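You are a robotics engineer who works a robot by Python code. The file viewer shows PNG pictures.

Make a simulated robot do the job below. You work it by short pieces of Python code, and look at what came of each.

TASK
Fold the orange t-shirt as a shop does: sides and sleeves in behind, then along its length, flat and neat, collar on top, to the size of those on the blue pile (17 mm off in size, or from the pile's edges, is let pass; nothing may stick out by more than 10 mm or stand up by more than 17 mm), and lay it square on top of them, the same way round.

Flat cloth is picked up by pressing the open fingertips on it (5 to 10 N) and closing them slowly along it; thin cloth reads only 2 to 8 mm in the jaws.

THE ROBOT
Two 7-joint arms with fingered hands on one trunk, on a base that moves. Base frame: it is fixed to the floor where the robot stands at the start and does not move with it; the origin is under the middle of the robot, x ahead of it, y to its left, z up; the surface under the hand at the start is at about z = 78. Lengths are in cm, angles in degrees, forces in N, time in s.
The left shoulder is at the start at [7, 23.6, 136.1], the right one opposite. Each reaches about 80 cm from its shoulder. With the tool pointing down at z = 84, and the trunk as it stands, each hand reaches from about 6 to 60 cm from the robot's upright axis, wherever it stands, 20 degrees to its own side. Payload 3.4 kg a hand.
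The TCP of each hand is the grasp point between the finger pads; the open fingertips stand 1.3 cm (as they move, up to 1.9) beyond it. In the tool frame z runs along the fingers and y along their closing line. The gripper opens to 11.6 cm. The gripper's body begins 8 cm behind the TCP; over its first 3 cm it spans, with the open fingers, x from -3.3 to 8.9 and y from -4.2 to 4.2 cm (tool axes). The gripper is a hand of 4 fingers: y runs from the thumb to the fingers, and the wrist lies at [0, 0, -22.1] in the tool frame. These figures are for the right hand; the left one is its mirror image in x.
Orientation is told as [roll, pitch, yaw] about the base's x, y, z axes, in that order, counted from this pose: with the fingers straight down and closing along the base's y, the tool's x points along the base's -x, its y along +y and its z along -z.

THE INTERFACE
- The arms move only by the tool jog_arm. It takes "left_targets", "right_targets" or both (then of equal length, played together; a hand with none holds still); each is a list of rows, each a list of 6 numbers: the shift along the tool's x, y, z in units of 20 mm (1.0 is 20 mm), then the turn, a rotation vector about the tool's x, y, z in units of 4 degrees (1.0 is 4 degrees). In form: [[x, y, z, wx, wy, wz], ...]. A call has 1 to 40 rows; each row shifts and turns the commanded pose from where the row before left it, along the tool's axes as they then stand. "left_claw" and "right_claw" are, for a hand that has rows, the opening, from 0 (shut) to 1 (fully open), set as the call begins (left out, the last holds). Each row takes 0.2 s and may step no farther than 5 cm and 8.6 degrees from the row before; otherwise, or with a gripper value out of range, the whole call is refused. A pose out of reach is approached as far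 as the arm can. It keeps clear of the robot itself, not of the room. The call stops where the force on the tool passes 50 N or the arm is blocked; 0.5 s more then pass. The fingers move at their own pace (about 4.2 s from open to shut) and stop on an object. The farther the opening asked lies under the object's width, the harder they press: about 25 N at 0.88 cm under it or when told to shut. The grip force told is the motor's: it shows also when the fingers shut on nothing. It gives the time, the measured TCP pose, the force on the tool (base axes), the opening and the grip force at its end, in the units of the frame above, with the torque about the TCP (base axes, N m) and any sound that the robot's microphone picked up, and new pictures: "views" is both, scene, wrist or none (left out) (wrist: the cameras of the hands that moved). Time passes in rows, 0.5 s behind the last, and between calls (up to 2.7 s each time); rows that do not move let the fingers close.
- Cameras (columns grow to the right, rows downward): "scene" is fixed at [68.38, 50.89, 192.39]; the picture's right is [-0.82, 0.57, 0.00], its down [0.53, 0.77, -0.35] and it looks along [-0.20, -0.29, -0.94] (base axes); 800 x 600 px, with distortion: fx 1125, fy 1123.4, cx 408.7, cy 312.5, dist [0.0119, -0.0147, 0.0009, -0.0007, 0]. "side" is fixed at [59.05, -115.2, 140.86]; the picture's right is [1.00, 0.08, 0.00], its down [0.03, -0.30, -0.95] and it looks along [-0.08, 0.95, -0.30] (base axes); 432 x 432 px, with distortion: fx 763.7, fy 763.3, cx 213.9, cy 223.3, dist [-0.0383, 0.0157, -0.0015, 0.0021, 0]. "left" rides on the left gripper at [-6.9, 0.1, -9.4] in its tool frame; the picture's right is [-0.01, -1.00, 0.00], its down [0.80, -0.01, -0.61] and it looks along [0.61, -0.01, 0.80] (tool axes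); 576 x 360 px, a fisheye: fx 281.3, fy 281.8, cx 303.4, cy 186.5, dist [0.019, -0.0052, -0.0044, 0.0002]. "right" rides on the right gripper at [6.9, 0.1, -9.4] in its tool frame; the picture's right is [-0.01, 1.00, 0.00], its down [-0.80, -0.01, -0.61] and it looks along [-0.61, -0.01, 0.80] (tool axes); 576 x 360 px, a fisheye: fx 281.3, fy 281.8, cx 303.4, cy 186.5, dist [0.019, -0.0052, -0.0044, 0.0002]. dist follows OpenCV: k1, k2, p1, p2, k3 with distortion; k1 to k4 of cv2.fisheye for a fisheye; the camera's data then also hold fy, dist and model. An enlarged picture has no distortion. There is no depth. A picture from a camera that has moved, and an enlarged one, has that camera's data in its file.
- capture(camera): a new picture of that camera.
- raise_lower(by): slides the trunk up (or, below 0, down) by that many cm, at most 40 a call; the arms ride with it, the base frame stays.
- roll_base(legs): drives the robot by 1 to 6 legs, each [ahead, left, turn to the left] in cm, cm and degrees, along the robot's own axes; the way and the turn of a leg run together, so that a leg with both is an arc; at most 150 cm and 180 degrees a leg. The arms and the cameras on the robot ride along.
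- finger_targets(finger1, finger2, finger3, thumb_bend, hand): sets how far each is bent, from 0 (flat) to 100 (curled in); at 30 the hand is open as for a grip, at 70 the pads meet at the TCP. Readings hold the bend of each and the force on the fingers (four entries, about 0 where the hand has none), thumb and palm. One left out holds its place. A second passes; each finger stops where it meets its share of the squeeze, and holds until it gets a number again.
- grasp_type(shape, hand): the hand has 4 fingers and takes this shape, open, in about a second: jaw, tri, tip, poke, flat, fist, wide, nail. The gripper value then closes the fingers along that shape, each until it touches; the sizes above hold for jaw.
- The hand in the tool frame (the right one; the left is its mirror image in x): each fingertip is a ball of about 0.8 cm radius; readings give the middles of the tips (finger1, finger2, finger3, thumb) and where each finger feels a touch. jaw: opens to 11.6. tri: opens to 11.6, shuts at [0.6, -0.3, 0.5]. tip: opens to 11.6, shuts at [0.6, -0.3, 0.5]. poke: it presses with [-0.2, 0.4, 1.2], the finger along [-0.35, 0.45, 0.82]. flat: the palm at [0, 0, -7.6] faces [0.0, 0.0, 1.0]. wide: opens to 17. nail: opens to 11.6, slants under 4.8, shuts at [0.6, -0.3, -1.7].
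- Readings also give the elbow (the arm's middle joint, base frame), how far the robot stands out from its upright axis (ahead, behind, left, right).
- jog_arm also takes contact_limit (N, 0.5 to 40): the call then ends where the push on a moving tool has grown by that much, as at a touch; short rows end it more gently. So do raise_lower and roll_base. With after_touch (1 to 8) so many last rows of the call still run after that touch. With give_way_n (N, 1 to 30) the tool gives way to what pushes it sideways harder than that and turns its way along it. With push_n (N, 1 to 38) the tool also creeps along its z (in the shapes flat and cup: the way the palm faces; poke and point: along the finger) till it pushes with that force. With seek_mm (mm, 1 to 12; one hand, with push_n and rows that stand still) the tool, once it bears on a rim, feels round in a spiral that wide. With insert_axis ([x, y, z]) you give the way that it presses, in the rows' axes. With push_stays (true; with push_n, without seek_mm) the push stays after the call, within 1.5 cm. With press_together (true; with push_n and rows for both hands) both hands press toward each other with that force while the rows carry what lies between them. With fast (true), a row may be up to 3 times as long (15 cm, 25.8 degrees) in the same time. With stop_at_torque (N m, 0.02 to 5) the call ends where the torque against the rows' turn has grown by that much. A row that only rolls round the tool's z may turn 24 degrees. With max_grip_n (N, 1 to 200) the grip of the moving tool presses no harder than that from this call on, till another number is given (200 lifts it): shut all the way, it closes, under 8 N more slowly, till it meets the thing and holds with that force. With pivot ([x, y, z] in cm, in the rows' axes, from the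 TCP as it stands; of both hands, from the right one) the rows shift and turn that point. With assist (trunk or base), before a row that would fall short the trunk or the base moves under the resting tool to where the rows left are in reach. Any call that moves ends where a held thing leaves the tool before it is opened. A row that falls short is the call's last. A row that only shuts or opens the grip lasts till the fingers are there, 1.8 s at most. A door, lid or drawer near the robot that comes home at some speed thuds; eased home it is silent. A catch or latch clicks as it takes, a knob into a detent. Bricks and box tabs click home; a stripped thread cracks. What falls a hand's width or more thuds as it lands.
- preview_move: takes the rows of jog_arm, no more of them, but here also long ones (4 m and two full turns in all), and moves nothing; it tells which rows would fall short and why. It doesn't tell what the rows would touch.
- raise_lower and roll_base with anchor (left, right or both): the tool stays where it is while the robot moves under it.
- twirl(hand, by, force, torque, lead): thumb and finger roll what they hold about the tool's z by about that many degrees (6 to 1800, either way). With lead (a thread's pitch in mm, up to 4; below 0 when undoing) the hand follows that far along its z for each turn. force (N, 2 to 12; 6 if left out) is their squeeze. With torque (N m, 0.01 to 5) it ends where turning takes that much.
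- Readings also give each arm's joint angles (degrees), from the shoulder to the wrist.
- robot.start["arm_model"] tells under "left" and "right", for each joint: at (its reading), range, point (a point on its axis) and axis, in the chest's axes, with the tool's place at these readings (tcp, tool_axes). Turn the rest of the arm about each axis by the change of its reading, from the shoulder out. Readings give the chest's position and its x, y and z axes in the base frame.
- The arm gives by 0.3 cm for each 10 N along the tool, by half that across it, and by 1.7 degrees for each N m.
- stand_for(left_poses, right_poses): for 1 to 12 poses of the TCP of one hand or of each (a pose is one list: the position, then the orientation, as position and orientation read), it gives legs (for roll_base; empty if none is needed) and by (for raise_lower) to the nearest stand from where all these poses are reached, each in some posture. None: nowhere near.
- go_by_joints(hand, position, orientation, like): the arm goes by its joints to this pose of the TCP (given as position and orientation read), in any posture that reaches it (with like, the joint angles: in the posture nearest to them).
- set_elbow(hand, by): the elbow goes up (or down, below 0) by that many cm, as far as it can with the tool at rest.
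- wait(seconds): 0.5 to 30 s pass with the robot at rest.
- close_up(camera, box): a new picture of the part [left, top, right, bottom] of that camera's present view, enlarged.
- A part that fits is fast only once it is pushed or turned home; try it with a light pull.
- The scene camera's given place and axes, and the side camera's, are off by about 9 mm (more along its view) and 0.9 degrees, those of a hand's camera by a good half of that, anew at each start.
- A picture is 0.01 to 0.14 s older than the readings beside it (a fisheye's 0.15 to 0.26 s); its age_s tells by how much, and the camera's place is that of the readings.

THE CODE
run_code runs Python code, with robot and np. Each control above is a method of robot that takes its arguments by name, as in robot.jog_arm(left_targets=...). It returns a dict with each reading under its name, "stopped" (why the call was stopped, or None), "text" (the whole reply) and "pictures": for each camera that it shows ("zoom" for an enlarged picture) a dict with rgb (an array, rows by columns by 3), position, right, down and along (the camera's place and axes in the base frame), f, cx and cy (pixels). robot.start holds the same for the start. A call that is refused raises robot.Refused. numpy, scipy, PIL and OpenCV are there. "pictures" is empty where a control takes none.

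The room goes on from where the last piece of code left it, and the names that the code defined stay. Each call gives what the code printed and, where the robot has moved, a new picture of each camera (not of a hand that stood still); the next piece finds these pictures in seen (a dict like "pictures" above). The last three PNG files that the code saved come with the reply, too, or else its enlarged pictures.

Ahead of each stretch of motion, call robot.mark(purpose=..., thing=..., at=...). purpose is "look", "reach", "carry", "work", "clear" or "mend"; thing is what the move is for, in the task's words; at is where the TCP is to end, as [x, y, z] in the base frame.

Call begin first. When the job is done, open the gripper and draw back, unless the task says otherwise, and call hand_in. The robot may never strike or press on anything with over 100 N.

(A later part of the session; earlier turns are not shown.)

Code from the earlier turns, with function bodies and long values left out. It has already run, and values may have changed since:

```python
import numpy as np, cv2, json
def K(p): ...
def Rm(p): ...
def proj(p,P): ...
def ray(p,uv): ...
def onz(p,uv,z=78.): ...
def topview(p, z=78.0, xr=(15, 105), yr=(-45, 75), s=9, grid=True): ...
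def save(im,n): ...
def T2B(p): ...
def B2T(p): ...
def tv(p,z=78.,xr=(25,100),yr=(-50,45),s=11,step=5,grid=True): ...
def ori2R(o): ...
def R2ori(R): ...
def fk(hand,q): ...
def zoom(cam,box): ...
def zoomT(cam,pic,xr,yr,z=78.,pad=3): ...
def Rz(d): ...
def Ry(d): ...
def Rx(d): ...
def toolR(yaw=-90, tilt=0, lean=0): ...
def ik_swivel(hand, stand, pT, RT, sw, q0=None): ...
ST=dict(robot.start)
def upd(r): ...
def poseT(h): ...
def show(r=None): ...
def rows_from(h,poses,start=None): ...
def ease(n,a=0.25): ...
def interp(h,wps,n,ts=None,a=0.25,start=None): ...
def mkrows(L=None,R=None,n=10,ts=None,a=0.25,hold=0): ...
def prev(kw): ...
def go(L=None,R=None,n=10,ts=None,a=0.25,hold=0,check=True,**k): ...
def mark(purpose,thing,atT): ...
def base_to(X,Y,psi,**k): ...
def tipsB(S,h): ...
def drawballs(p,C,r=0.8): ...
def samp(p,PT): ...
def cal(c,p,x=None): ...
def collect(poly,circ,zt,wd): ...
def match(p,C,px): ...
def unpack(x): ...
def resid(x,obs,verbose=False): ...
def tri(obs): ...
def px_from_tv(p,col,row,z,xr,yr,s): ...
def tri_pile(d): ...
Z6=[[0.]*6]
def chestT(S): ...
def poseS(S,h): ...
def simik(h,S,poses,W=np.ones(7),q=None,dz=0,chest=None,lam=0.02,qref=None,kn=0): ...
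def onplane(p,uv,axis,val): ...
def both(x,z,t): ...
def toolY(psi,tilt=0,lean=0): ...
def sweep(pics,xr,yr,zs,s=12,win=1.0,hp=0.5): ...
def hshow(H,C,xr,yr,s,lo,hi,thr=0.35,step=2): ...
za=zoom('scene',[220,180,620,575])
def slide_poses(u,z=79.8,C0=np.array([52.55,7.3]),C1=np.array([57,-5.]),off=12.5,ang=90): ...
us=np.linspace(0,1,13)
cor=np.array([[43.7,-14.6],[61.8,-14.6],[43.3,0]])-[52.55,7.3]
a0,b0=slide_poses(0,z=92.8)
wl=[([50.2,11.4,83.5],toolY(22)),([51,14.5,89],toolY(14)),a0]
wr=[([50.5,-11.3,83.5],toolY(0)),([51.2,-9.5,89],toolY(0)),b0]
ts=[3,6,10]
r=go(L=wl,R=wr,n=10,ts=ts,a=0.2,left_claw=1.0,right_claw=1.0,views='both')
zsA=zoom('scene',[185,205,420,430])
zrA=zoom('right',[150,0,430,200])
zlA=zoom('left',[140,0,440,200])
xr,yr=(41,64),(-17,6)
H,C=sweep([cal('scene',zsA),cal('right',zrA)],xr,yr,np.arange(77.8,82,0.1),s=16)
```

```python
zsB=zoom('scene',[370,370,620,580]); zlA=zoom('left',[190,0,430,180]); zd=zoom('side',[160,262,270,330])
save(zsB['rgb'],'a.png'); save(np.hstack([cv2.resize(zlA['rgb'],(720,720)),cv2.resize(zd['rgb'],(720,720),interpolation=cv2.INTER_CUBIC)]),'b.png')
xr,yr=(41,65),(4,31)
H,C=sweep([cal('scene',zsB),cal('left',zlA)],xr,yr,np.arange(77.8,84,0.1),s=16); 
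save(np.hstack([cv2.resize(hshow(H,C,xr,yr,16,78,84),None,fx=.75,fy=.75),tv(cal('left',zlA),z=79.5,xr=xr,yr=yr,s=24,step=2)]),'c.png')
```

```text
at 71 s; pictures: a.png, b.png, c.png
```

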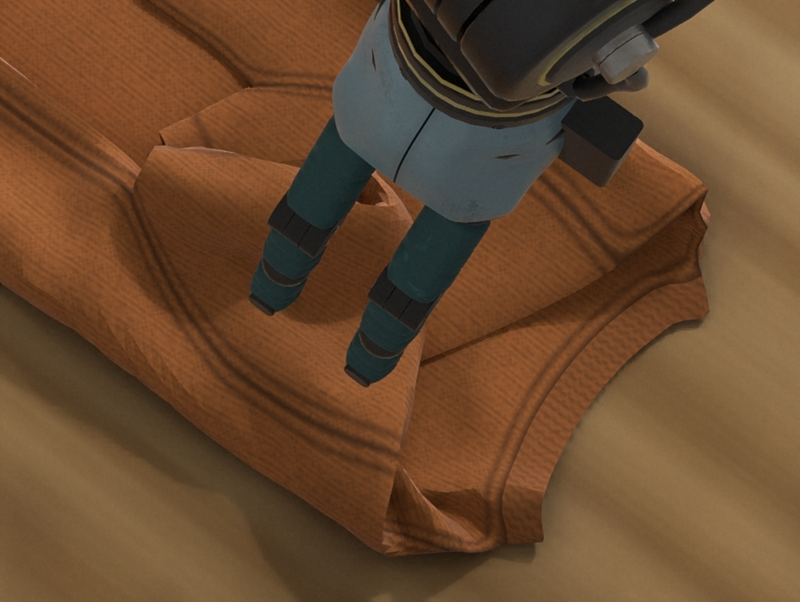

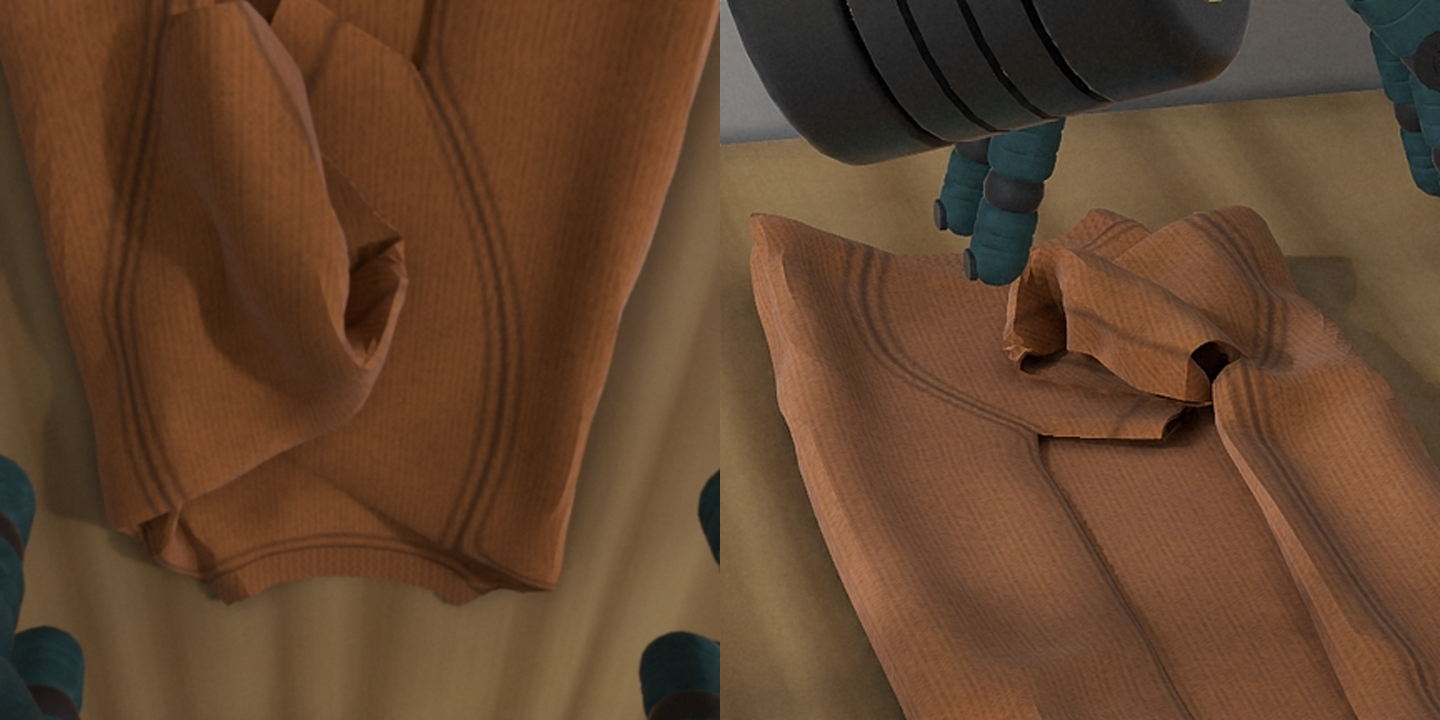

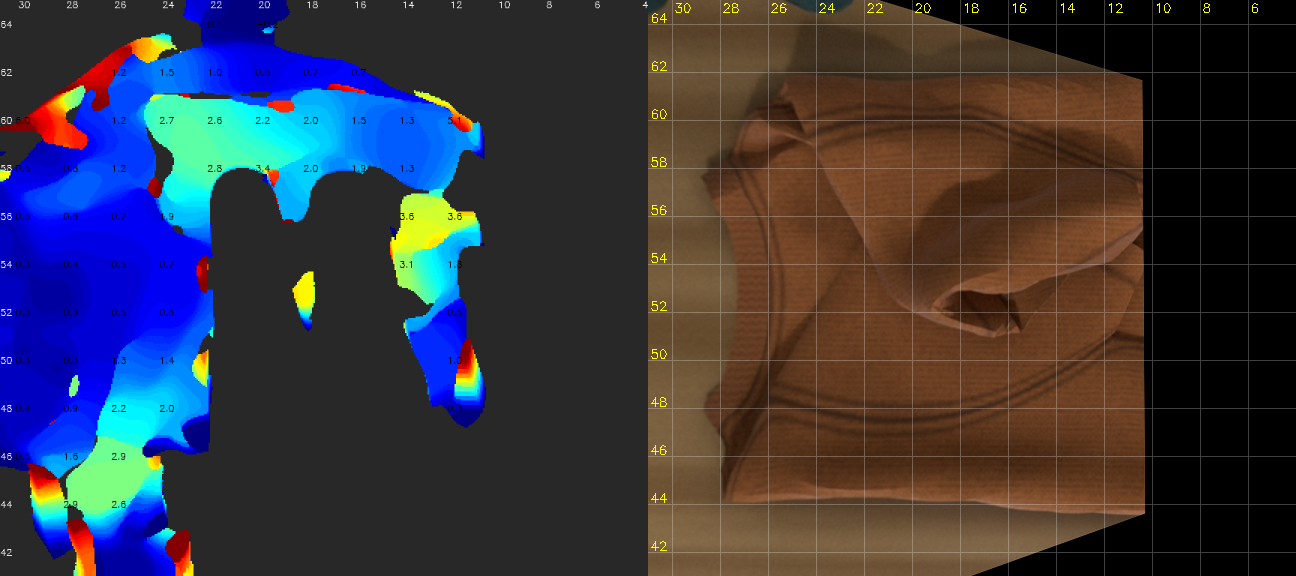

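```python
cl,cs_,cd=cal('left',zlA),cal('scene',zsB),cal('side',zd)
f=576/720; g=432/720
print('tip',tri([(cl,(403*f,240*f)),(cd,((1012-720)*g,358*g))]))
print('tall fold top',tri([(cl,(362*f,365*f)),(cd,((1040-720)*g,248*g))]))
print('underarm arch',tri([(cl,(225*f,5*f)),(cd,((1215-720)*g,343*g)),(cs_,(155,147))]))
print('armpit',tri([(cd,((1225-720)*g,365*g)),(cs_,(134,190))]))
im=tv(cal('scene',seen['scene']),z=78.7,xr=(38,72),yr=(-20,34),s=19,step=2); save(im,'a.png')
```

```text
tip (array([51.16, 15.55, 79.37]), [0.0, 0.0])
tall fold top (array([52.51, 18.42, 81.88]), [0.17, 0.17])
underarm arch (array([55.95, 10.56, 81.5 ]), [0.24, 0.51, 0.29])
armpit (array([57.  , 10.83, 80.51]), [0.14, 0.14])
at 71 s; pictures: a.png
```

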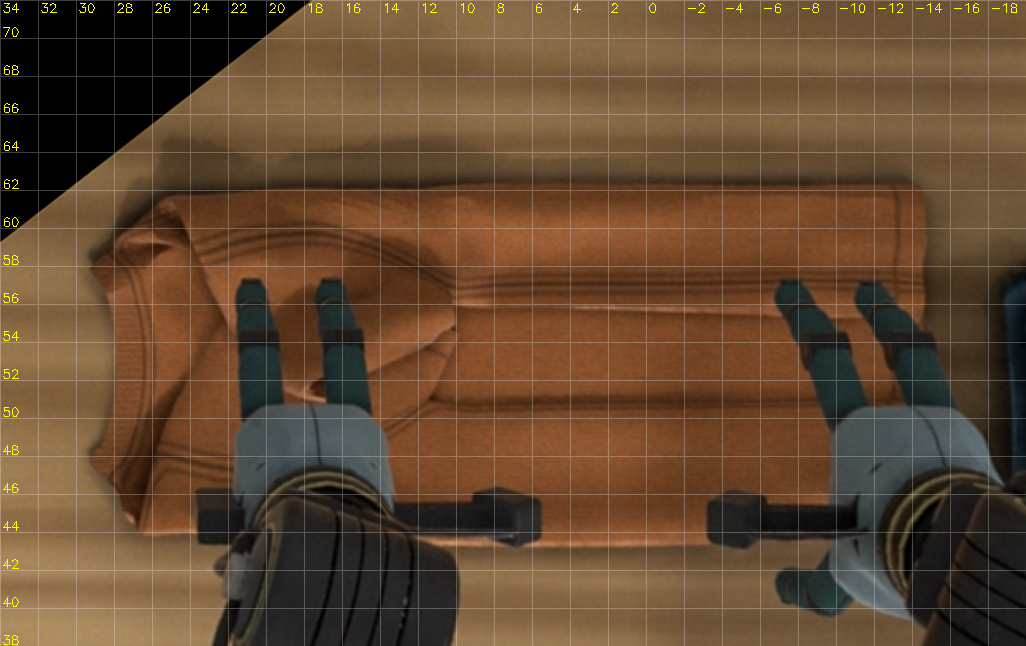

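```python
mark('mend','orange t-shirt, rucked sleeve',[53.7,15.0,81.2])
r=go(L=[([53.7,15.2,86],toolY(23)),([53.7,15.0,81.1],toolY(23))],n=11,ts=[6,11],a=0.2,left_claw=0.38,max_grip_n=6)
r=upd(robot.jog_arm(left_targets=Z6*2,left_claw=0.0,max_grip_n=6,views='both')); show(r)
zc=zoom('left',[190,40,440,260]); zd=zoom('side',[160,262,270,330])
```

```text
preview: every row is in reach
t 73.5 base T [ 22.08 -12.48] psi -0.1 chest z 135.1
left T [53.67 15.05 81.17] ori [  0.    0.1 -67.1] F [-0.25 -0.13 -0.3 ] w 4.35 gf 0.1 elbow [ 24.4   21.19 109.9 ] q [-17.  22.  -9. 104.  18. -83.  37.]
right T [52.52 -5.18 92.63] ori [  0.1   0.1 -90. ] F [-0.47 -0.16 -0.8 ] w 11.54 gf 0.1 elbow [ 40.21 -32.88 110.1 ] q [  21.   -1.  -65.   94.   19. -104.   68.]
t 76.1 base T [ 22.08 -12.48] psi -0.1 chest z 135.1
left T [53.67 15.05 81.17] ori [  0.    0.1 -67.1] F [-0.03  0.22  0.  ] w 0.0 gf 5.8 elbow [ 24.4   21.19 109.9 ] q [-17.  22.  -9. 104.  18. -83.  37.]
right T [52.52 -5.18 92.63] ori [  0.1   0.1 -90. ] F [-0.72 -0.29 -1.  ] w 11.54 gf 0.1 elbow [ 40.21 -32.88 110.1 ] q [  21.   -1.  -65.   94.   19. -104.   68.]
at 76 s; pictures: scene, left, side, 130_zoom.png, 131_zoom.png
```

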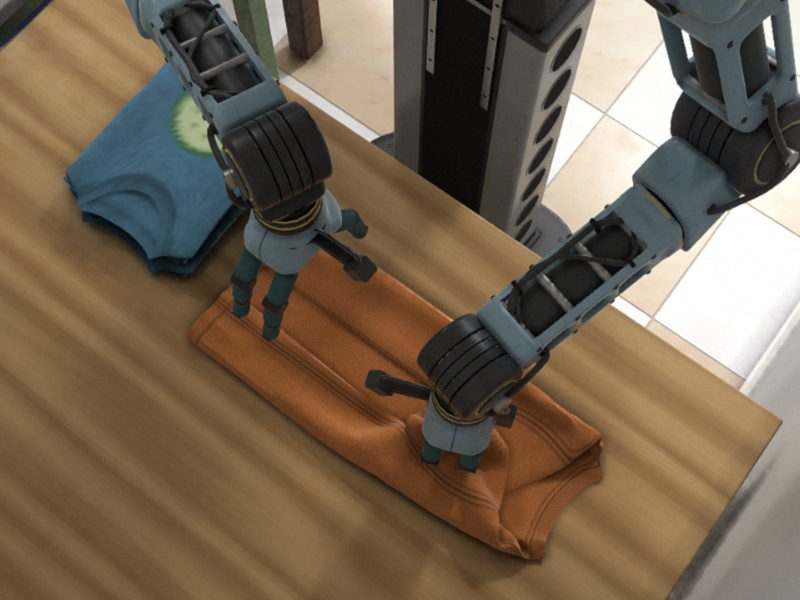

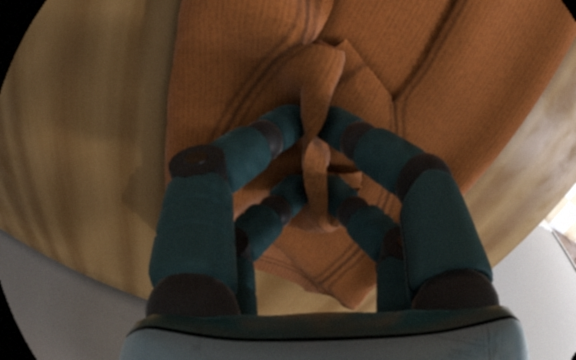

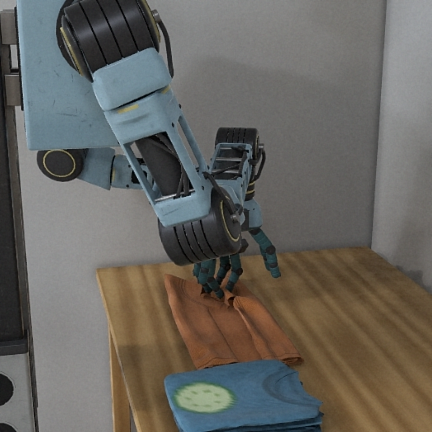

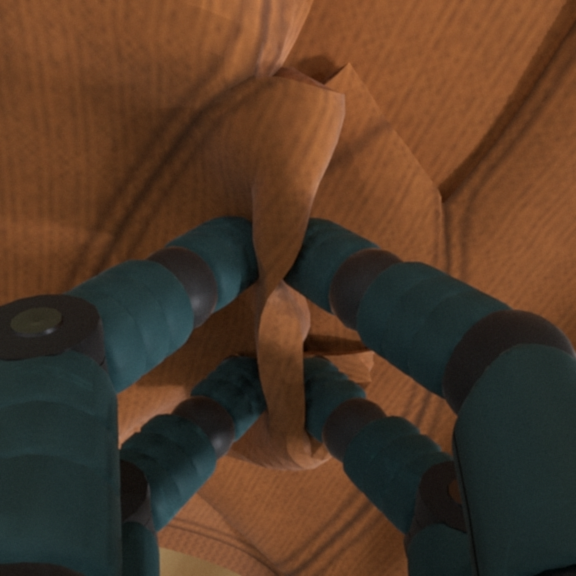

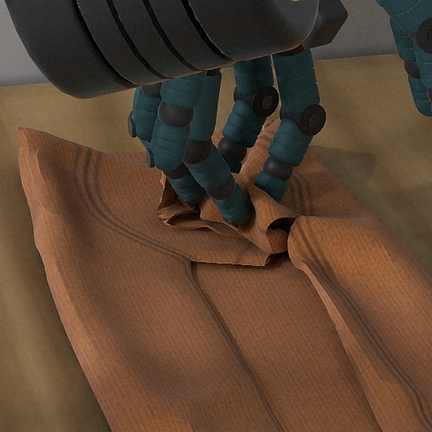

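```python
zd=zoom('side',[192,278,248,322]); save(cv2.resize(zd['rgb'],None,fx=2.2,fy=2.2,interpolation=cv2.INTER_CUBIC),'a.png')
zc=zoom('left',[270,30,410,240]); save(cv2.resize(zc['rgb'],None,fx=1.5,fy=1.5,interpolation=cv2.INTER_CUBIC),'b.png')
zs=zoom('scene',[300,330,620,580]); save(tv(cal('scene',zs),z=78.7,xr=(40,66),yr=(-4,32),s=26,step=2),'c.png')
```

```text
at 76 s; pictures: a.png, b.png, c.png
```

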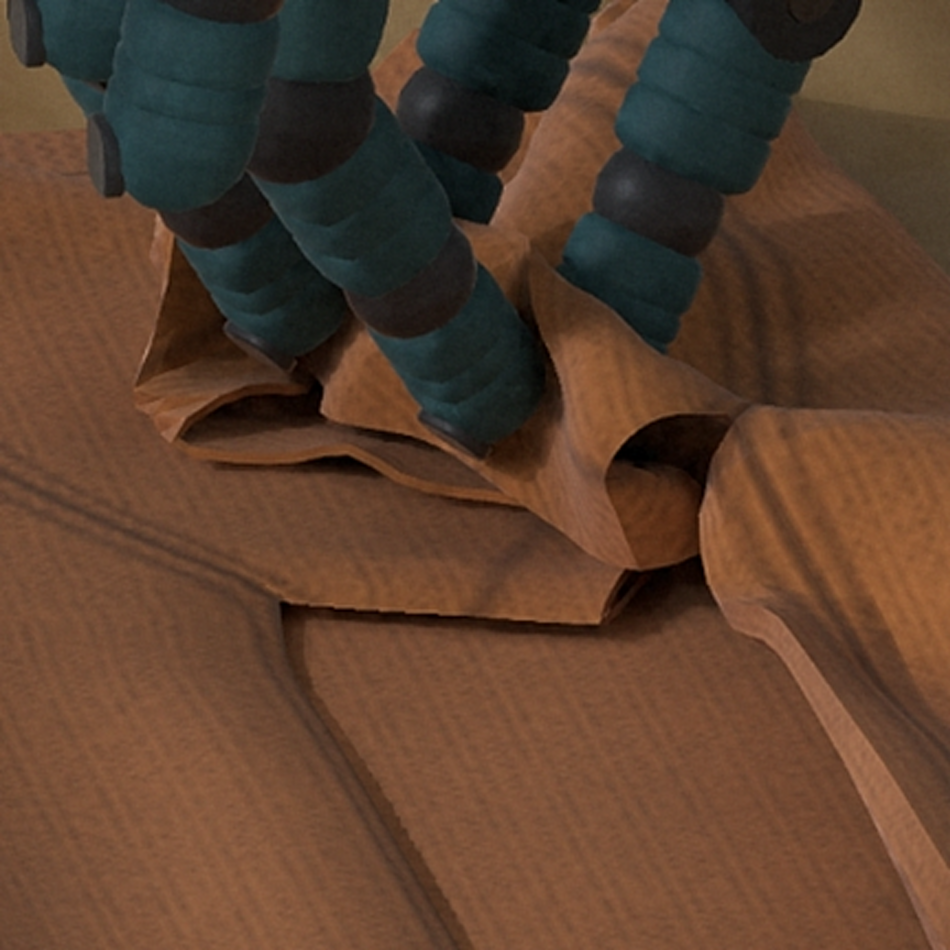

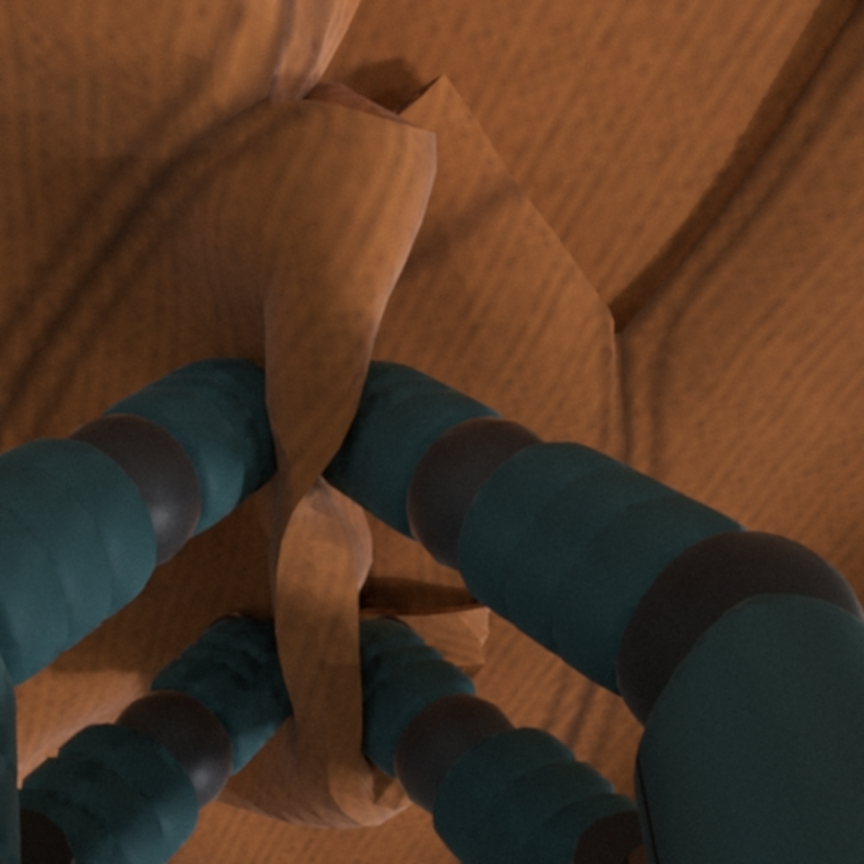

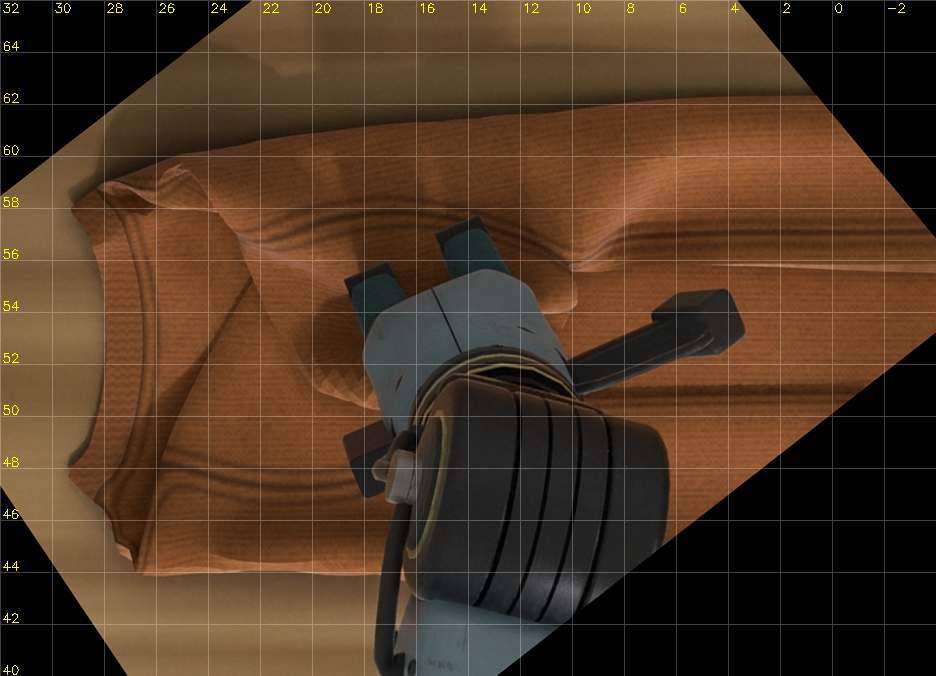

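```python
r=go(L=[([54.1,15.5,80.7],toolY(6)),([54.1,15.5,80.05],toolY(3))],n=6,ts=[4,6],a=0.2)
r=upd(robot.finger_targets(hand='left',finger3=44,thumb_bend=48)); show(r); print(ST['left_fingertips'],ST['left_bend'])
zd=zoom('side',[180,270,260,330]); save(cv2.resize(zd['rgb'],None,fx=2,fy=2,interpolation=cv2.INTER_CUBIC),'a.png')
zs=zoom('scene',[300,330,620,580]); save(tv(cal('scene',zs),z=78.7,xr=(40,66),yr=(-4,32),s=26,step=2),'c.png')
```

```text
preview: every row is in reach
t 77.7 base T [ 22.08 -12.48] psi -0.1 chest z 135.11
left T [54.1  15.44 80.18] ori [  0.   -0.2 -86.8] F [-0.8   0.46  3.9 ] w 0.0 gf 6.4 elbow [ 25.69  23.29 110.6 ] q [-14.  28. -14. 101.  23. -79.  21.]
right T [52.49 -5.21 92.63] ori [  0.1   0.1 -90. ] F [-0.44 -0.07 -0.8 ] w 11.54 gf 0.1 elbow [ 40.18 -32.98 110.2 ] q [  21.   -1.  -65.   94.   19. -104.   68.]
t 79.2 base T [ 22.08 -12.48] psi -0.1 chest z 135.1
left T [54.12 15.47 80.08] ori [  0.   -0.2 -87. ] F [0.57 0.13 2.  ] w 0.35 gf 0.1 elbow [ 25.73  23.38 110.6 ] q [-14.  28. -14. 100.  23. -79.  21.]
right T [52.52 -5.19 92.63] ori [  0.1   0.1 -90. ] F [-0.16  0.16 -0.8 ] w 11.54 gf 0.0 elbow [ 40.21 -32.88 110.1 ] q [  21.   -1.  -65.   94.   19. -104.   68.]
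[[-1.97, -0.34, 0.11], [1.89, -0.39, 0.22], [1.84, -2.04, 0.64], [-1.85, -2.09, 0.5]] [76.0, 76.0, 61.0, 62.0]
at 80 s; pictures: scene, left, side, a.png, c.png
```

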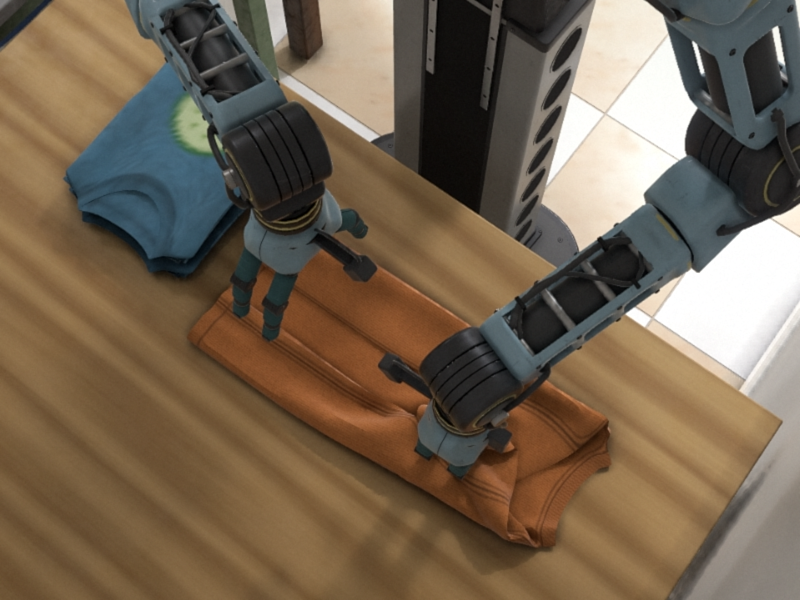

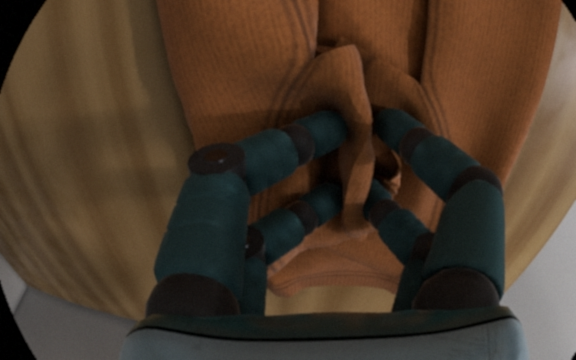

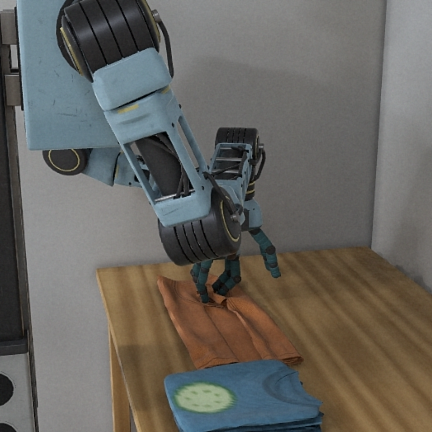

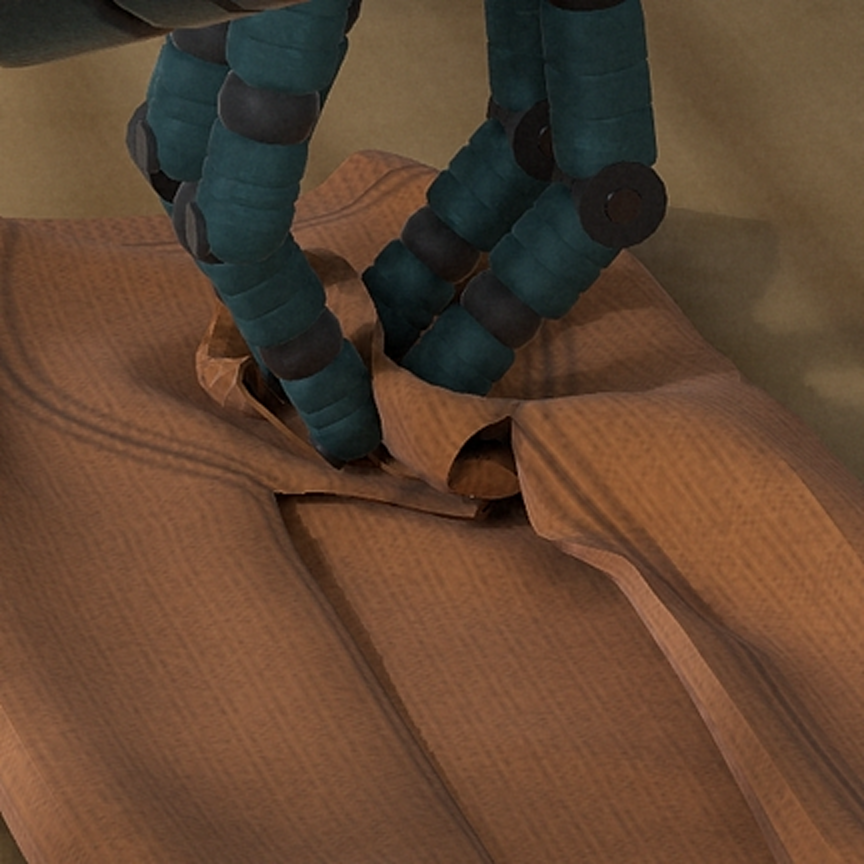

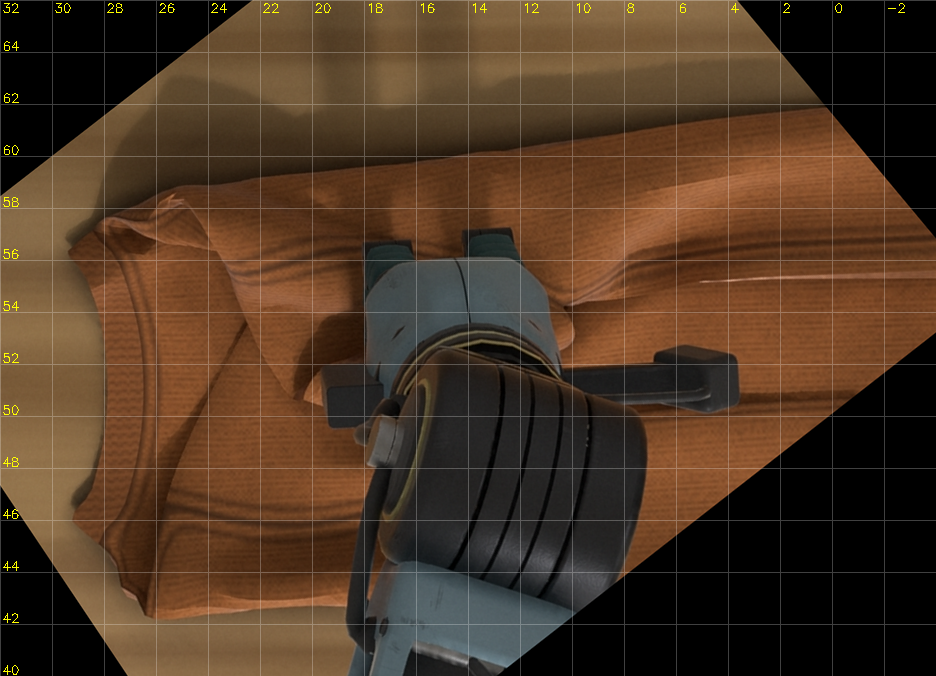

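```python
r=go(L=[([54.1,15.5,80.05],toolY(3,-4))],n=2,a=0,max_grip_n=25,check=False)
r=upd(robot.finger_targets(hand='left',finger1=68,finger2=66,finger3=52,thumb_bend=54)); show(r); print(ST['left_fingertips'],ST['left_bend'])
zd=zoom('side',[180,270,260,330]); save(cv2.resize(zd['rgb'],None,fx=2,fy=2,interpolation=cv2.INTER_CUBIC),'a.png')
zs=zoom('scene',[300,330,620,580]); save(tv(cal('scene',zs),z=78.7,xr=(40,66),yr=(-4,32),s=26,step=2),'c.png')
```

```text
STOPPED: stopped in row 2 (left hand): the held thing left the tool; the commanded pose is now the measured one
t 81.8 base T [ 22.08 -12.48] psi -0.1 chest z 135.1
left T [54.09 15.48 80.02] ori [ -4.    0.  -86.9] F [0.  0.  0.1] w 2.03 gf 0.0 elbow [ 27.09  23.05 110.3 ] q [-11.  27. -15.  98.  24. -83.  20.]
right T [52.51 -5.18 92.64] ori [  0.1   0.1 -90. ] F [-0.48  0.15 -0.8 ] w 11.54 gf 0.0 elbow [ 40.18 -32.98 110.1 ] q [  21.   -1.  -65.   94.   19. -104.   68.]
t 82.8 base T [ 22.08 -12.48] psi -0.1 chest z 135.1
left T [54.1  15.48 80.05] ori [ -3.9   0.  -86.9] F [-0.44 -0.39  0.8 ] w 2.64 gf 0.0 elbow [ 27.09  23.05 110.4 ] q [-11.  27. -15.  98.  24. -83.  20.]
right T [52.52 -5.19 92.63] ori [  0.1   0.1 -90. ] F [-0.09 -0.29 -0.9 ] w 11.54 gf 0.2 elbow [ 40.21 -32.88 110.1 ] q [  21.   -1.  -65.   94.   19. -104.   68.]
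[[-1.86, 0.92, 0.39], [1.86, 1.03, 0.43], [1.92, -3.49, 0.55], [-1.92, -3.18, 0.54]] [69.0, 69.0, 52.0, 53.0]
at 83 s; pictures: scene, left, side, a.png, c.png
```

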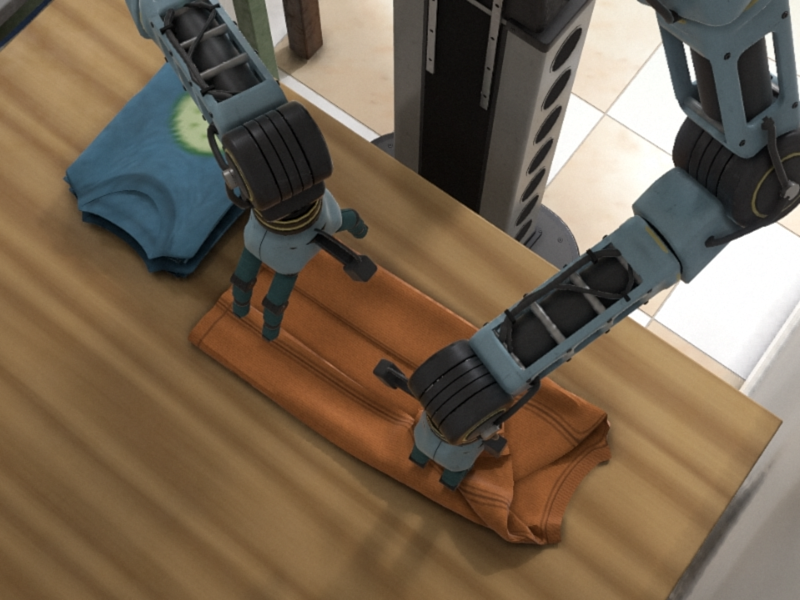

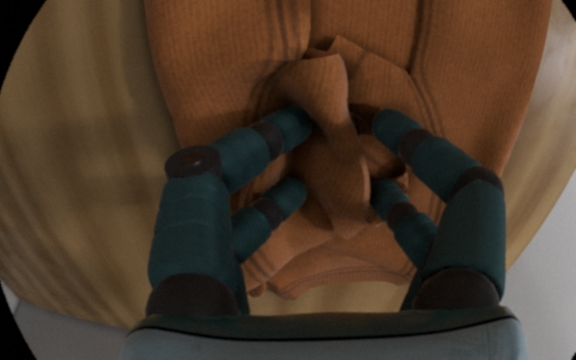

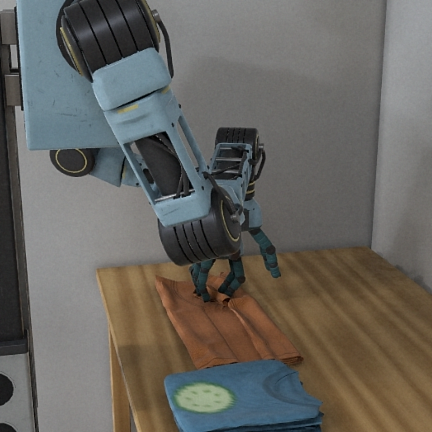

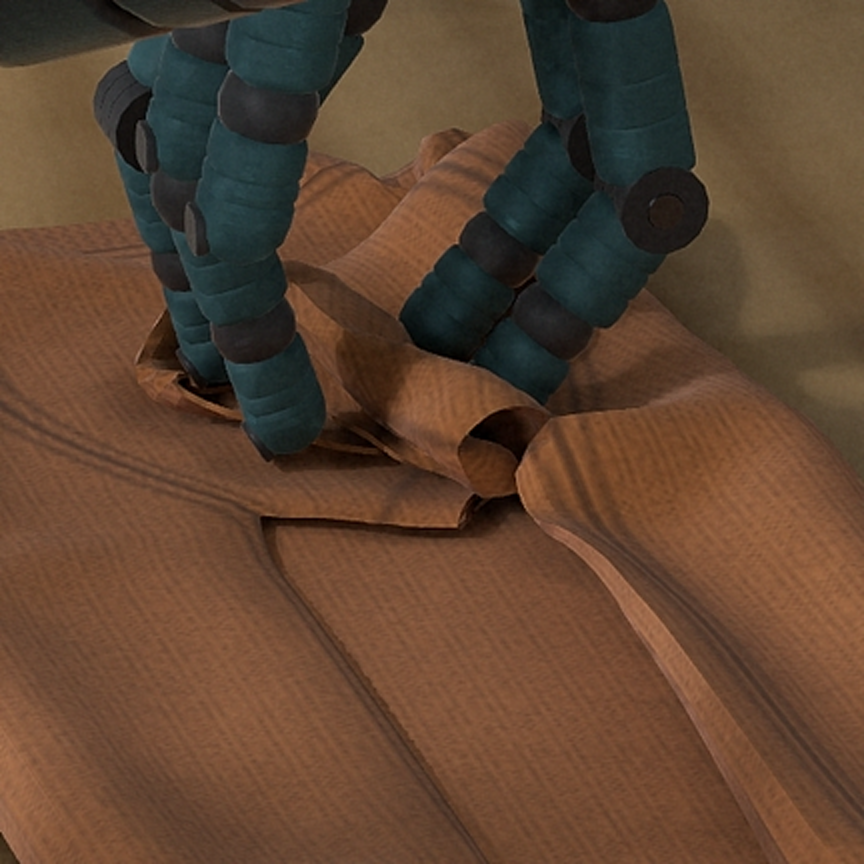

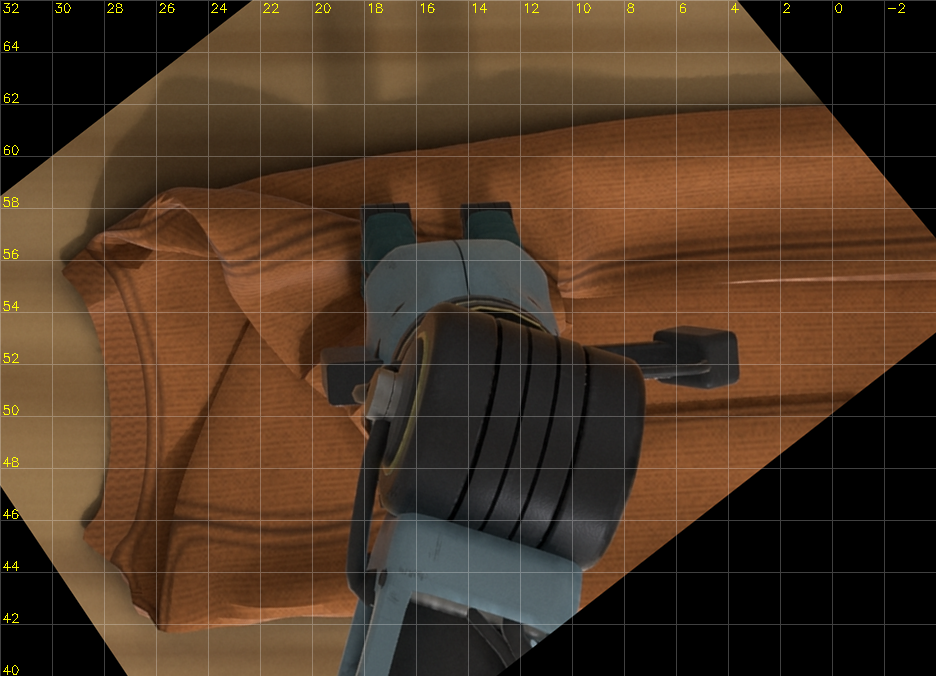

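```python
r=go(L=[([54.1,15.5,84],toolY(3,-2)),([52,18,88],toolY(0,5))],n=7,ts=[4,7],a=0.2,views='both')
zd=zoom('side',[175,268,255,328]); zl=zoom('left',[190,0,430,220]); zs=zoom('scene',[380,350,620,560])
save(np.hstack([cv2.resize(zl['rgb'],(720,720),interpolation=cv2.INTER_CUBIC),cv2.resize(zd['rgb'],(720,720),interpolation=cv2.INTER_CUBIC)]),'a.png'); save(zs['rgb'],'b.png')
```

```text
preview: every row is in reach
STOPPED: stopped in row 3 (left hand): the held thing left the tool; the commanded pose is now the measured one
t 84.1 base T [ 22.08 -12.48] psi -0.1 chest z 135.1
left T [54.06 15.45 82.17] ori [ -2.7   0.1 -86.9] F [-0.06 -0.51 -1.  ] w 2.75 gf 0.0 elbow [ 26.33  23.61 110.7 ] q [-13.  28. -14. 103.  24. -85.  21.]
right T [52.5  -5.19 92.64] ori [  0.1   0.1 -90. ] F [-0.48  0.15 -0.7 ] w 11.54 gf 0.0 elbow [ 40.18 -32.98 110.1 ] q [  21.   -1.  -65.   94.   19. -104.   68.]
at 84 s; pictures: scene, left, side, a.png, b.png
```

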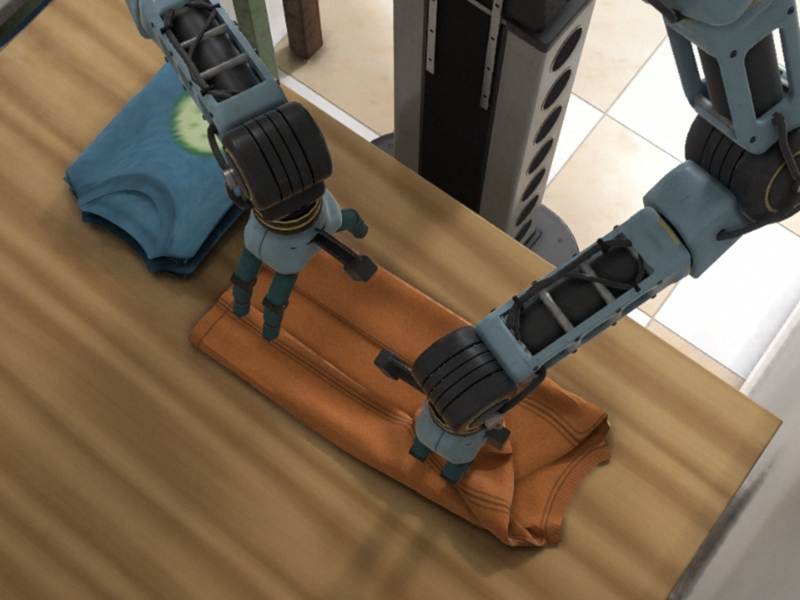

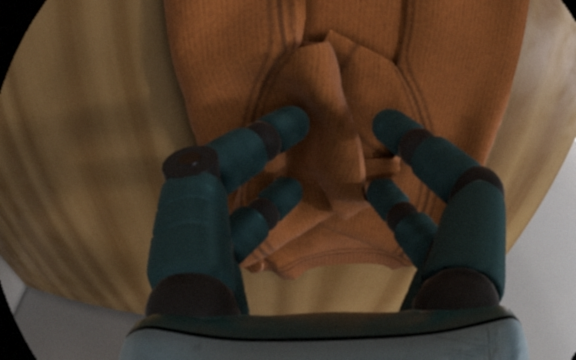

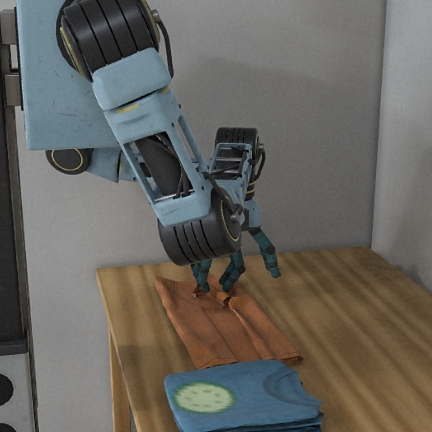

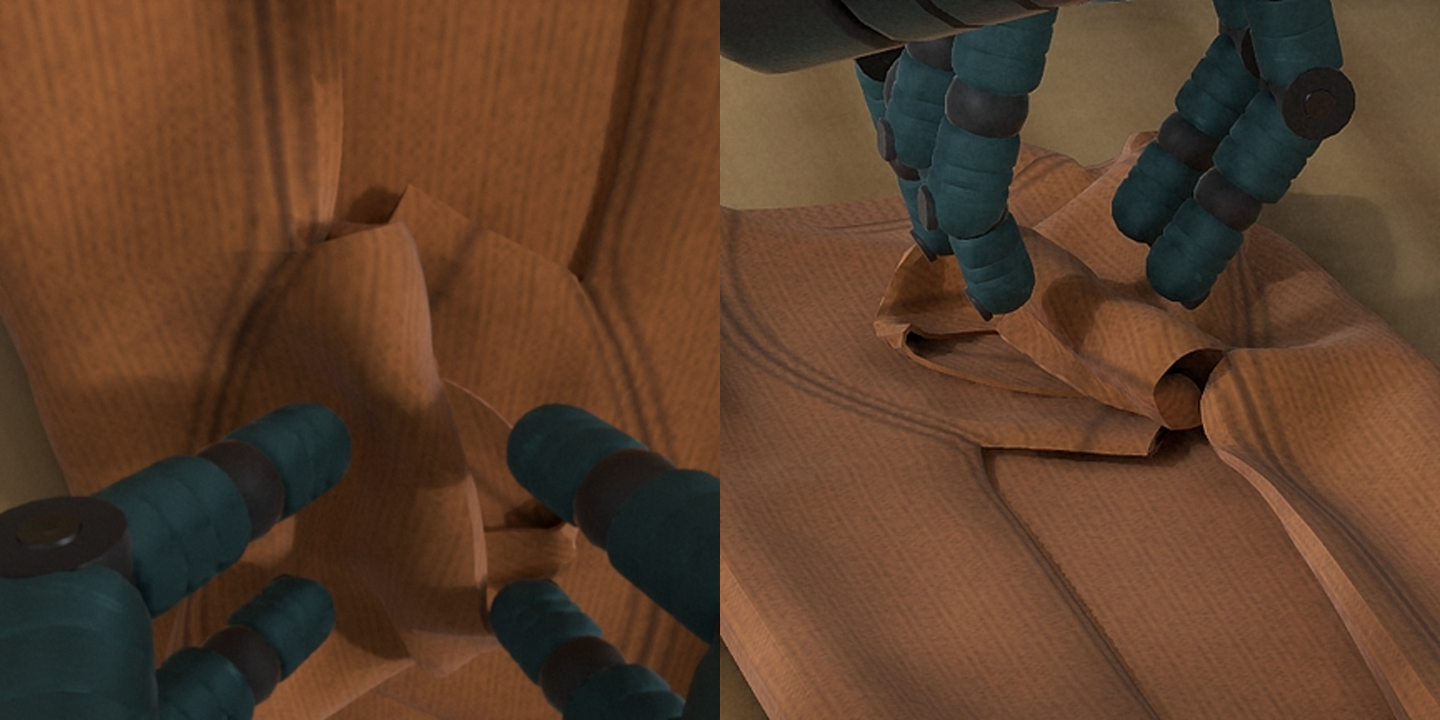

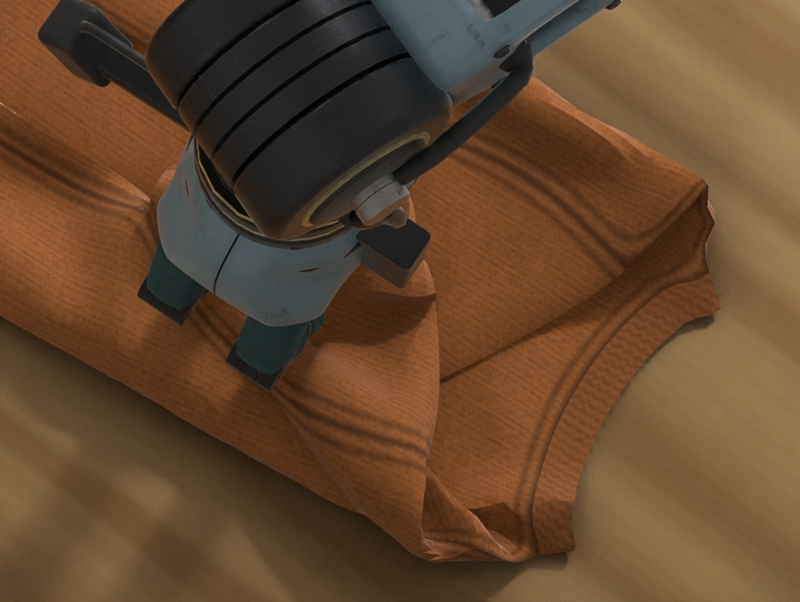

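```python
r=go(L=[([53.5,16.5,85.5],toolY(-4)),([50,19.5,87.5],toolY(-25))],n=8,ts=[3,8],a=0.2,left_claw=0.25,views='both')
zd=zoom('side',[175,268,255,328]); zl=zoom('left',[170,0,430,220]); zs=zoom('scene',[380,350,620,560])
save(np.hstack([cv2.resize(zl['rgb'],(720,720),interpolation=cv2.INTER_CUBIC),cv2.resize(zd['rgb'],(720,720),interpolation=cv2.INTER_CUBIC)]),'a.png'); save(zs['rgb'],'b.png')
```

```text
preview: every row is in reach
t 86.2 base T [ 22.08 -12.48] psi -0.1 chest z 135.1
left T [50.09 19.51 87.48] ori [   0.     0.2 -114.9] F [-0.27 -0.86 -0.8 ] w 2.96 gf 0.0 elbow [ 22.41  30.43 116.6 ] q [-28.  45.  -6. 120.  35. -81.   0.]
right T [52.52 -5.17 92.63] ori [  0.1   0.1 -90. ] F [-0.51  0.06 -0.7 ] w 11.54 gf 0.0 elbow [ 40.18 -32.98 110.1 ] q [  21.   -1.  -65.   94.   19. -104.   68.]
at 86 s; pictures: scene, left, side, a.png, b.png
```

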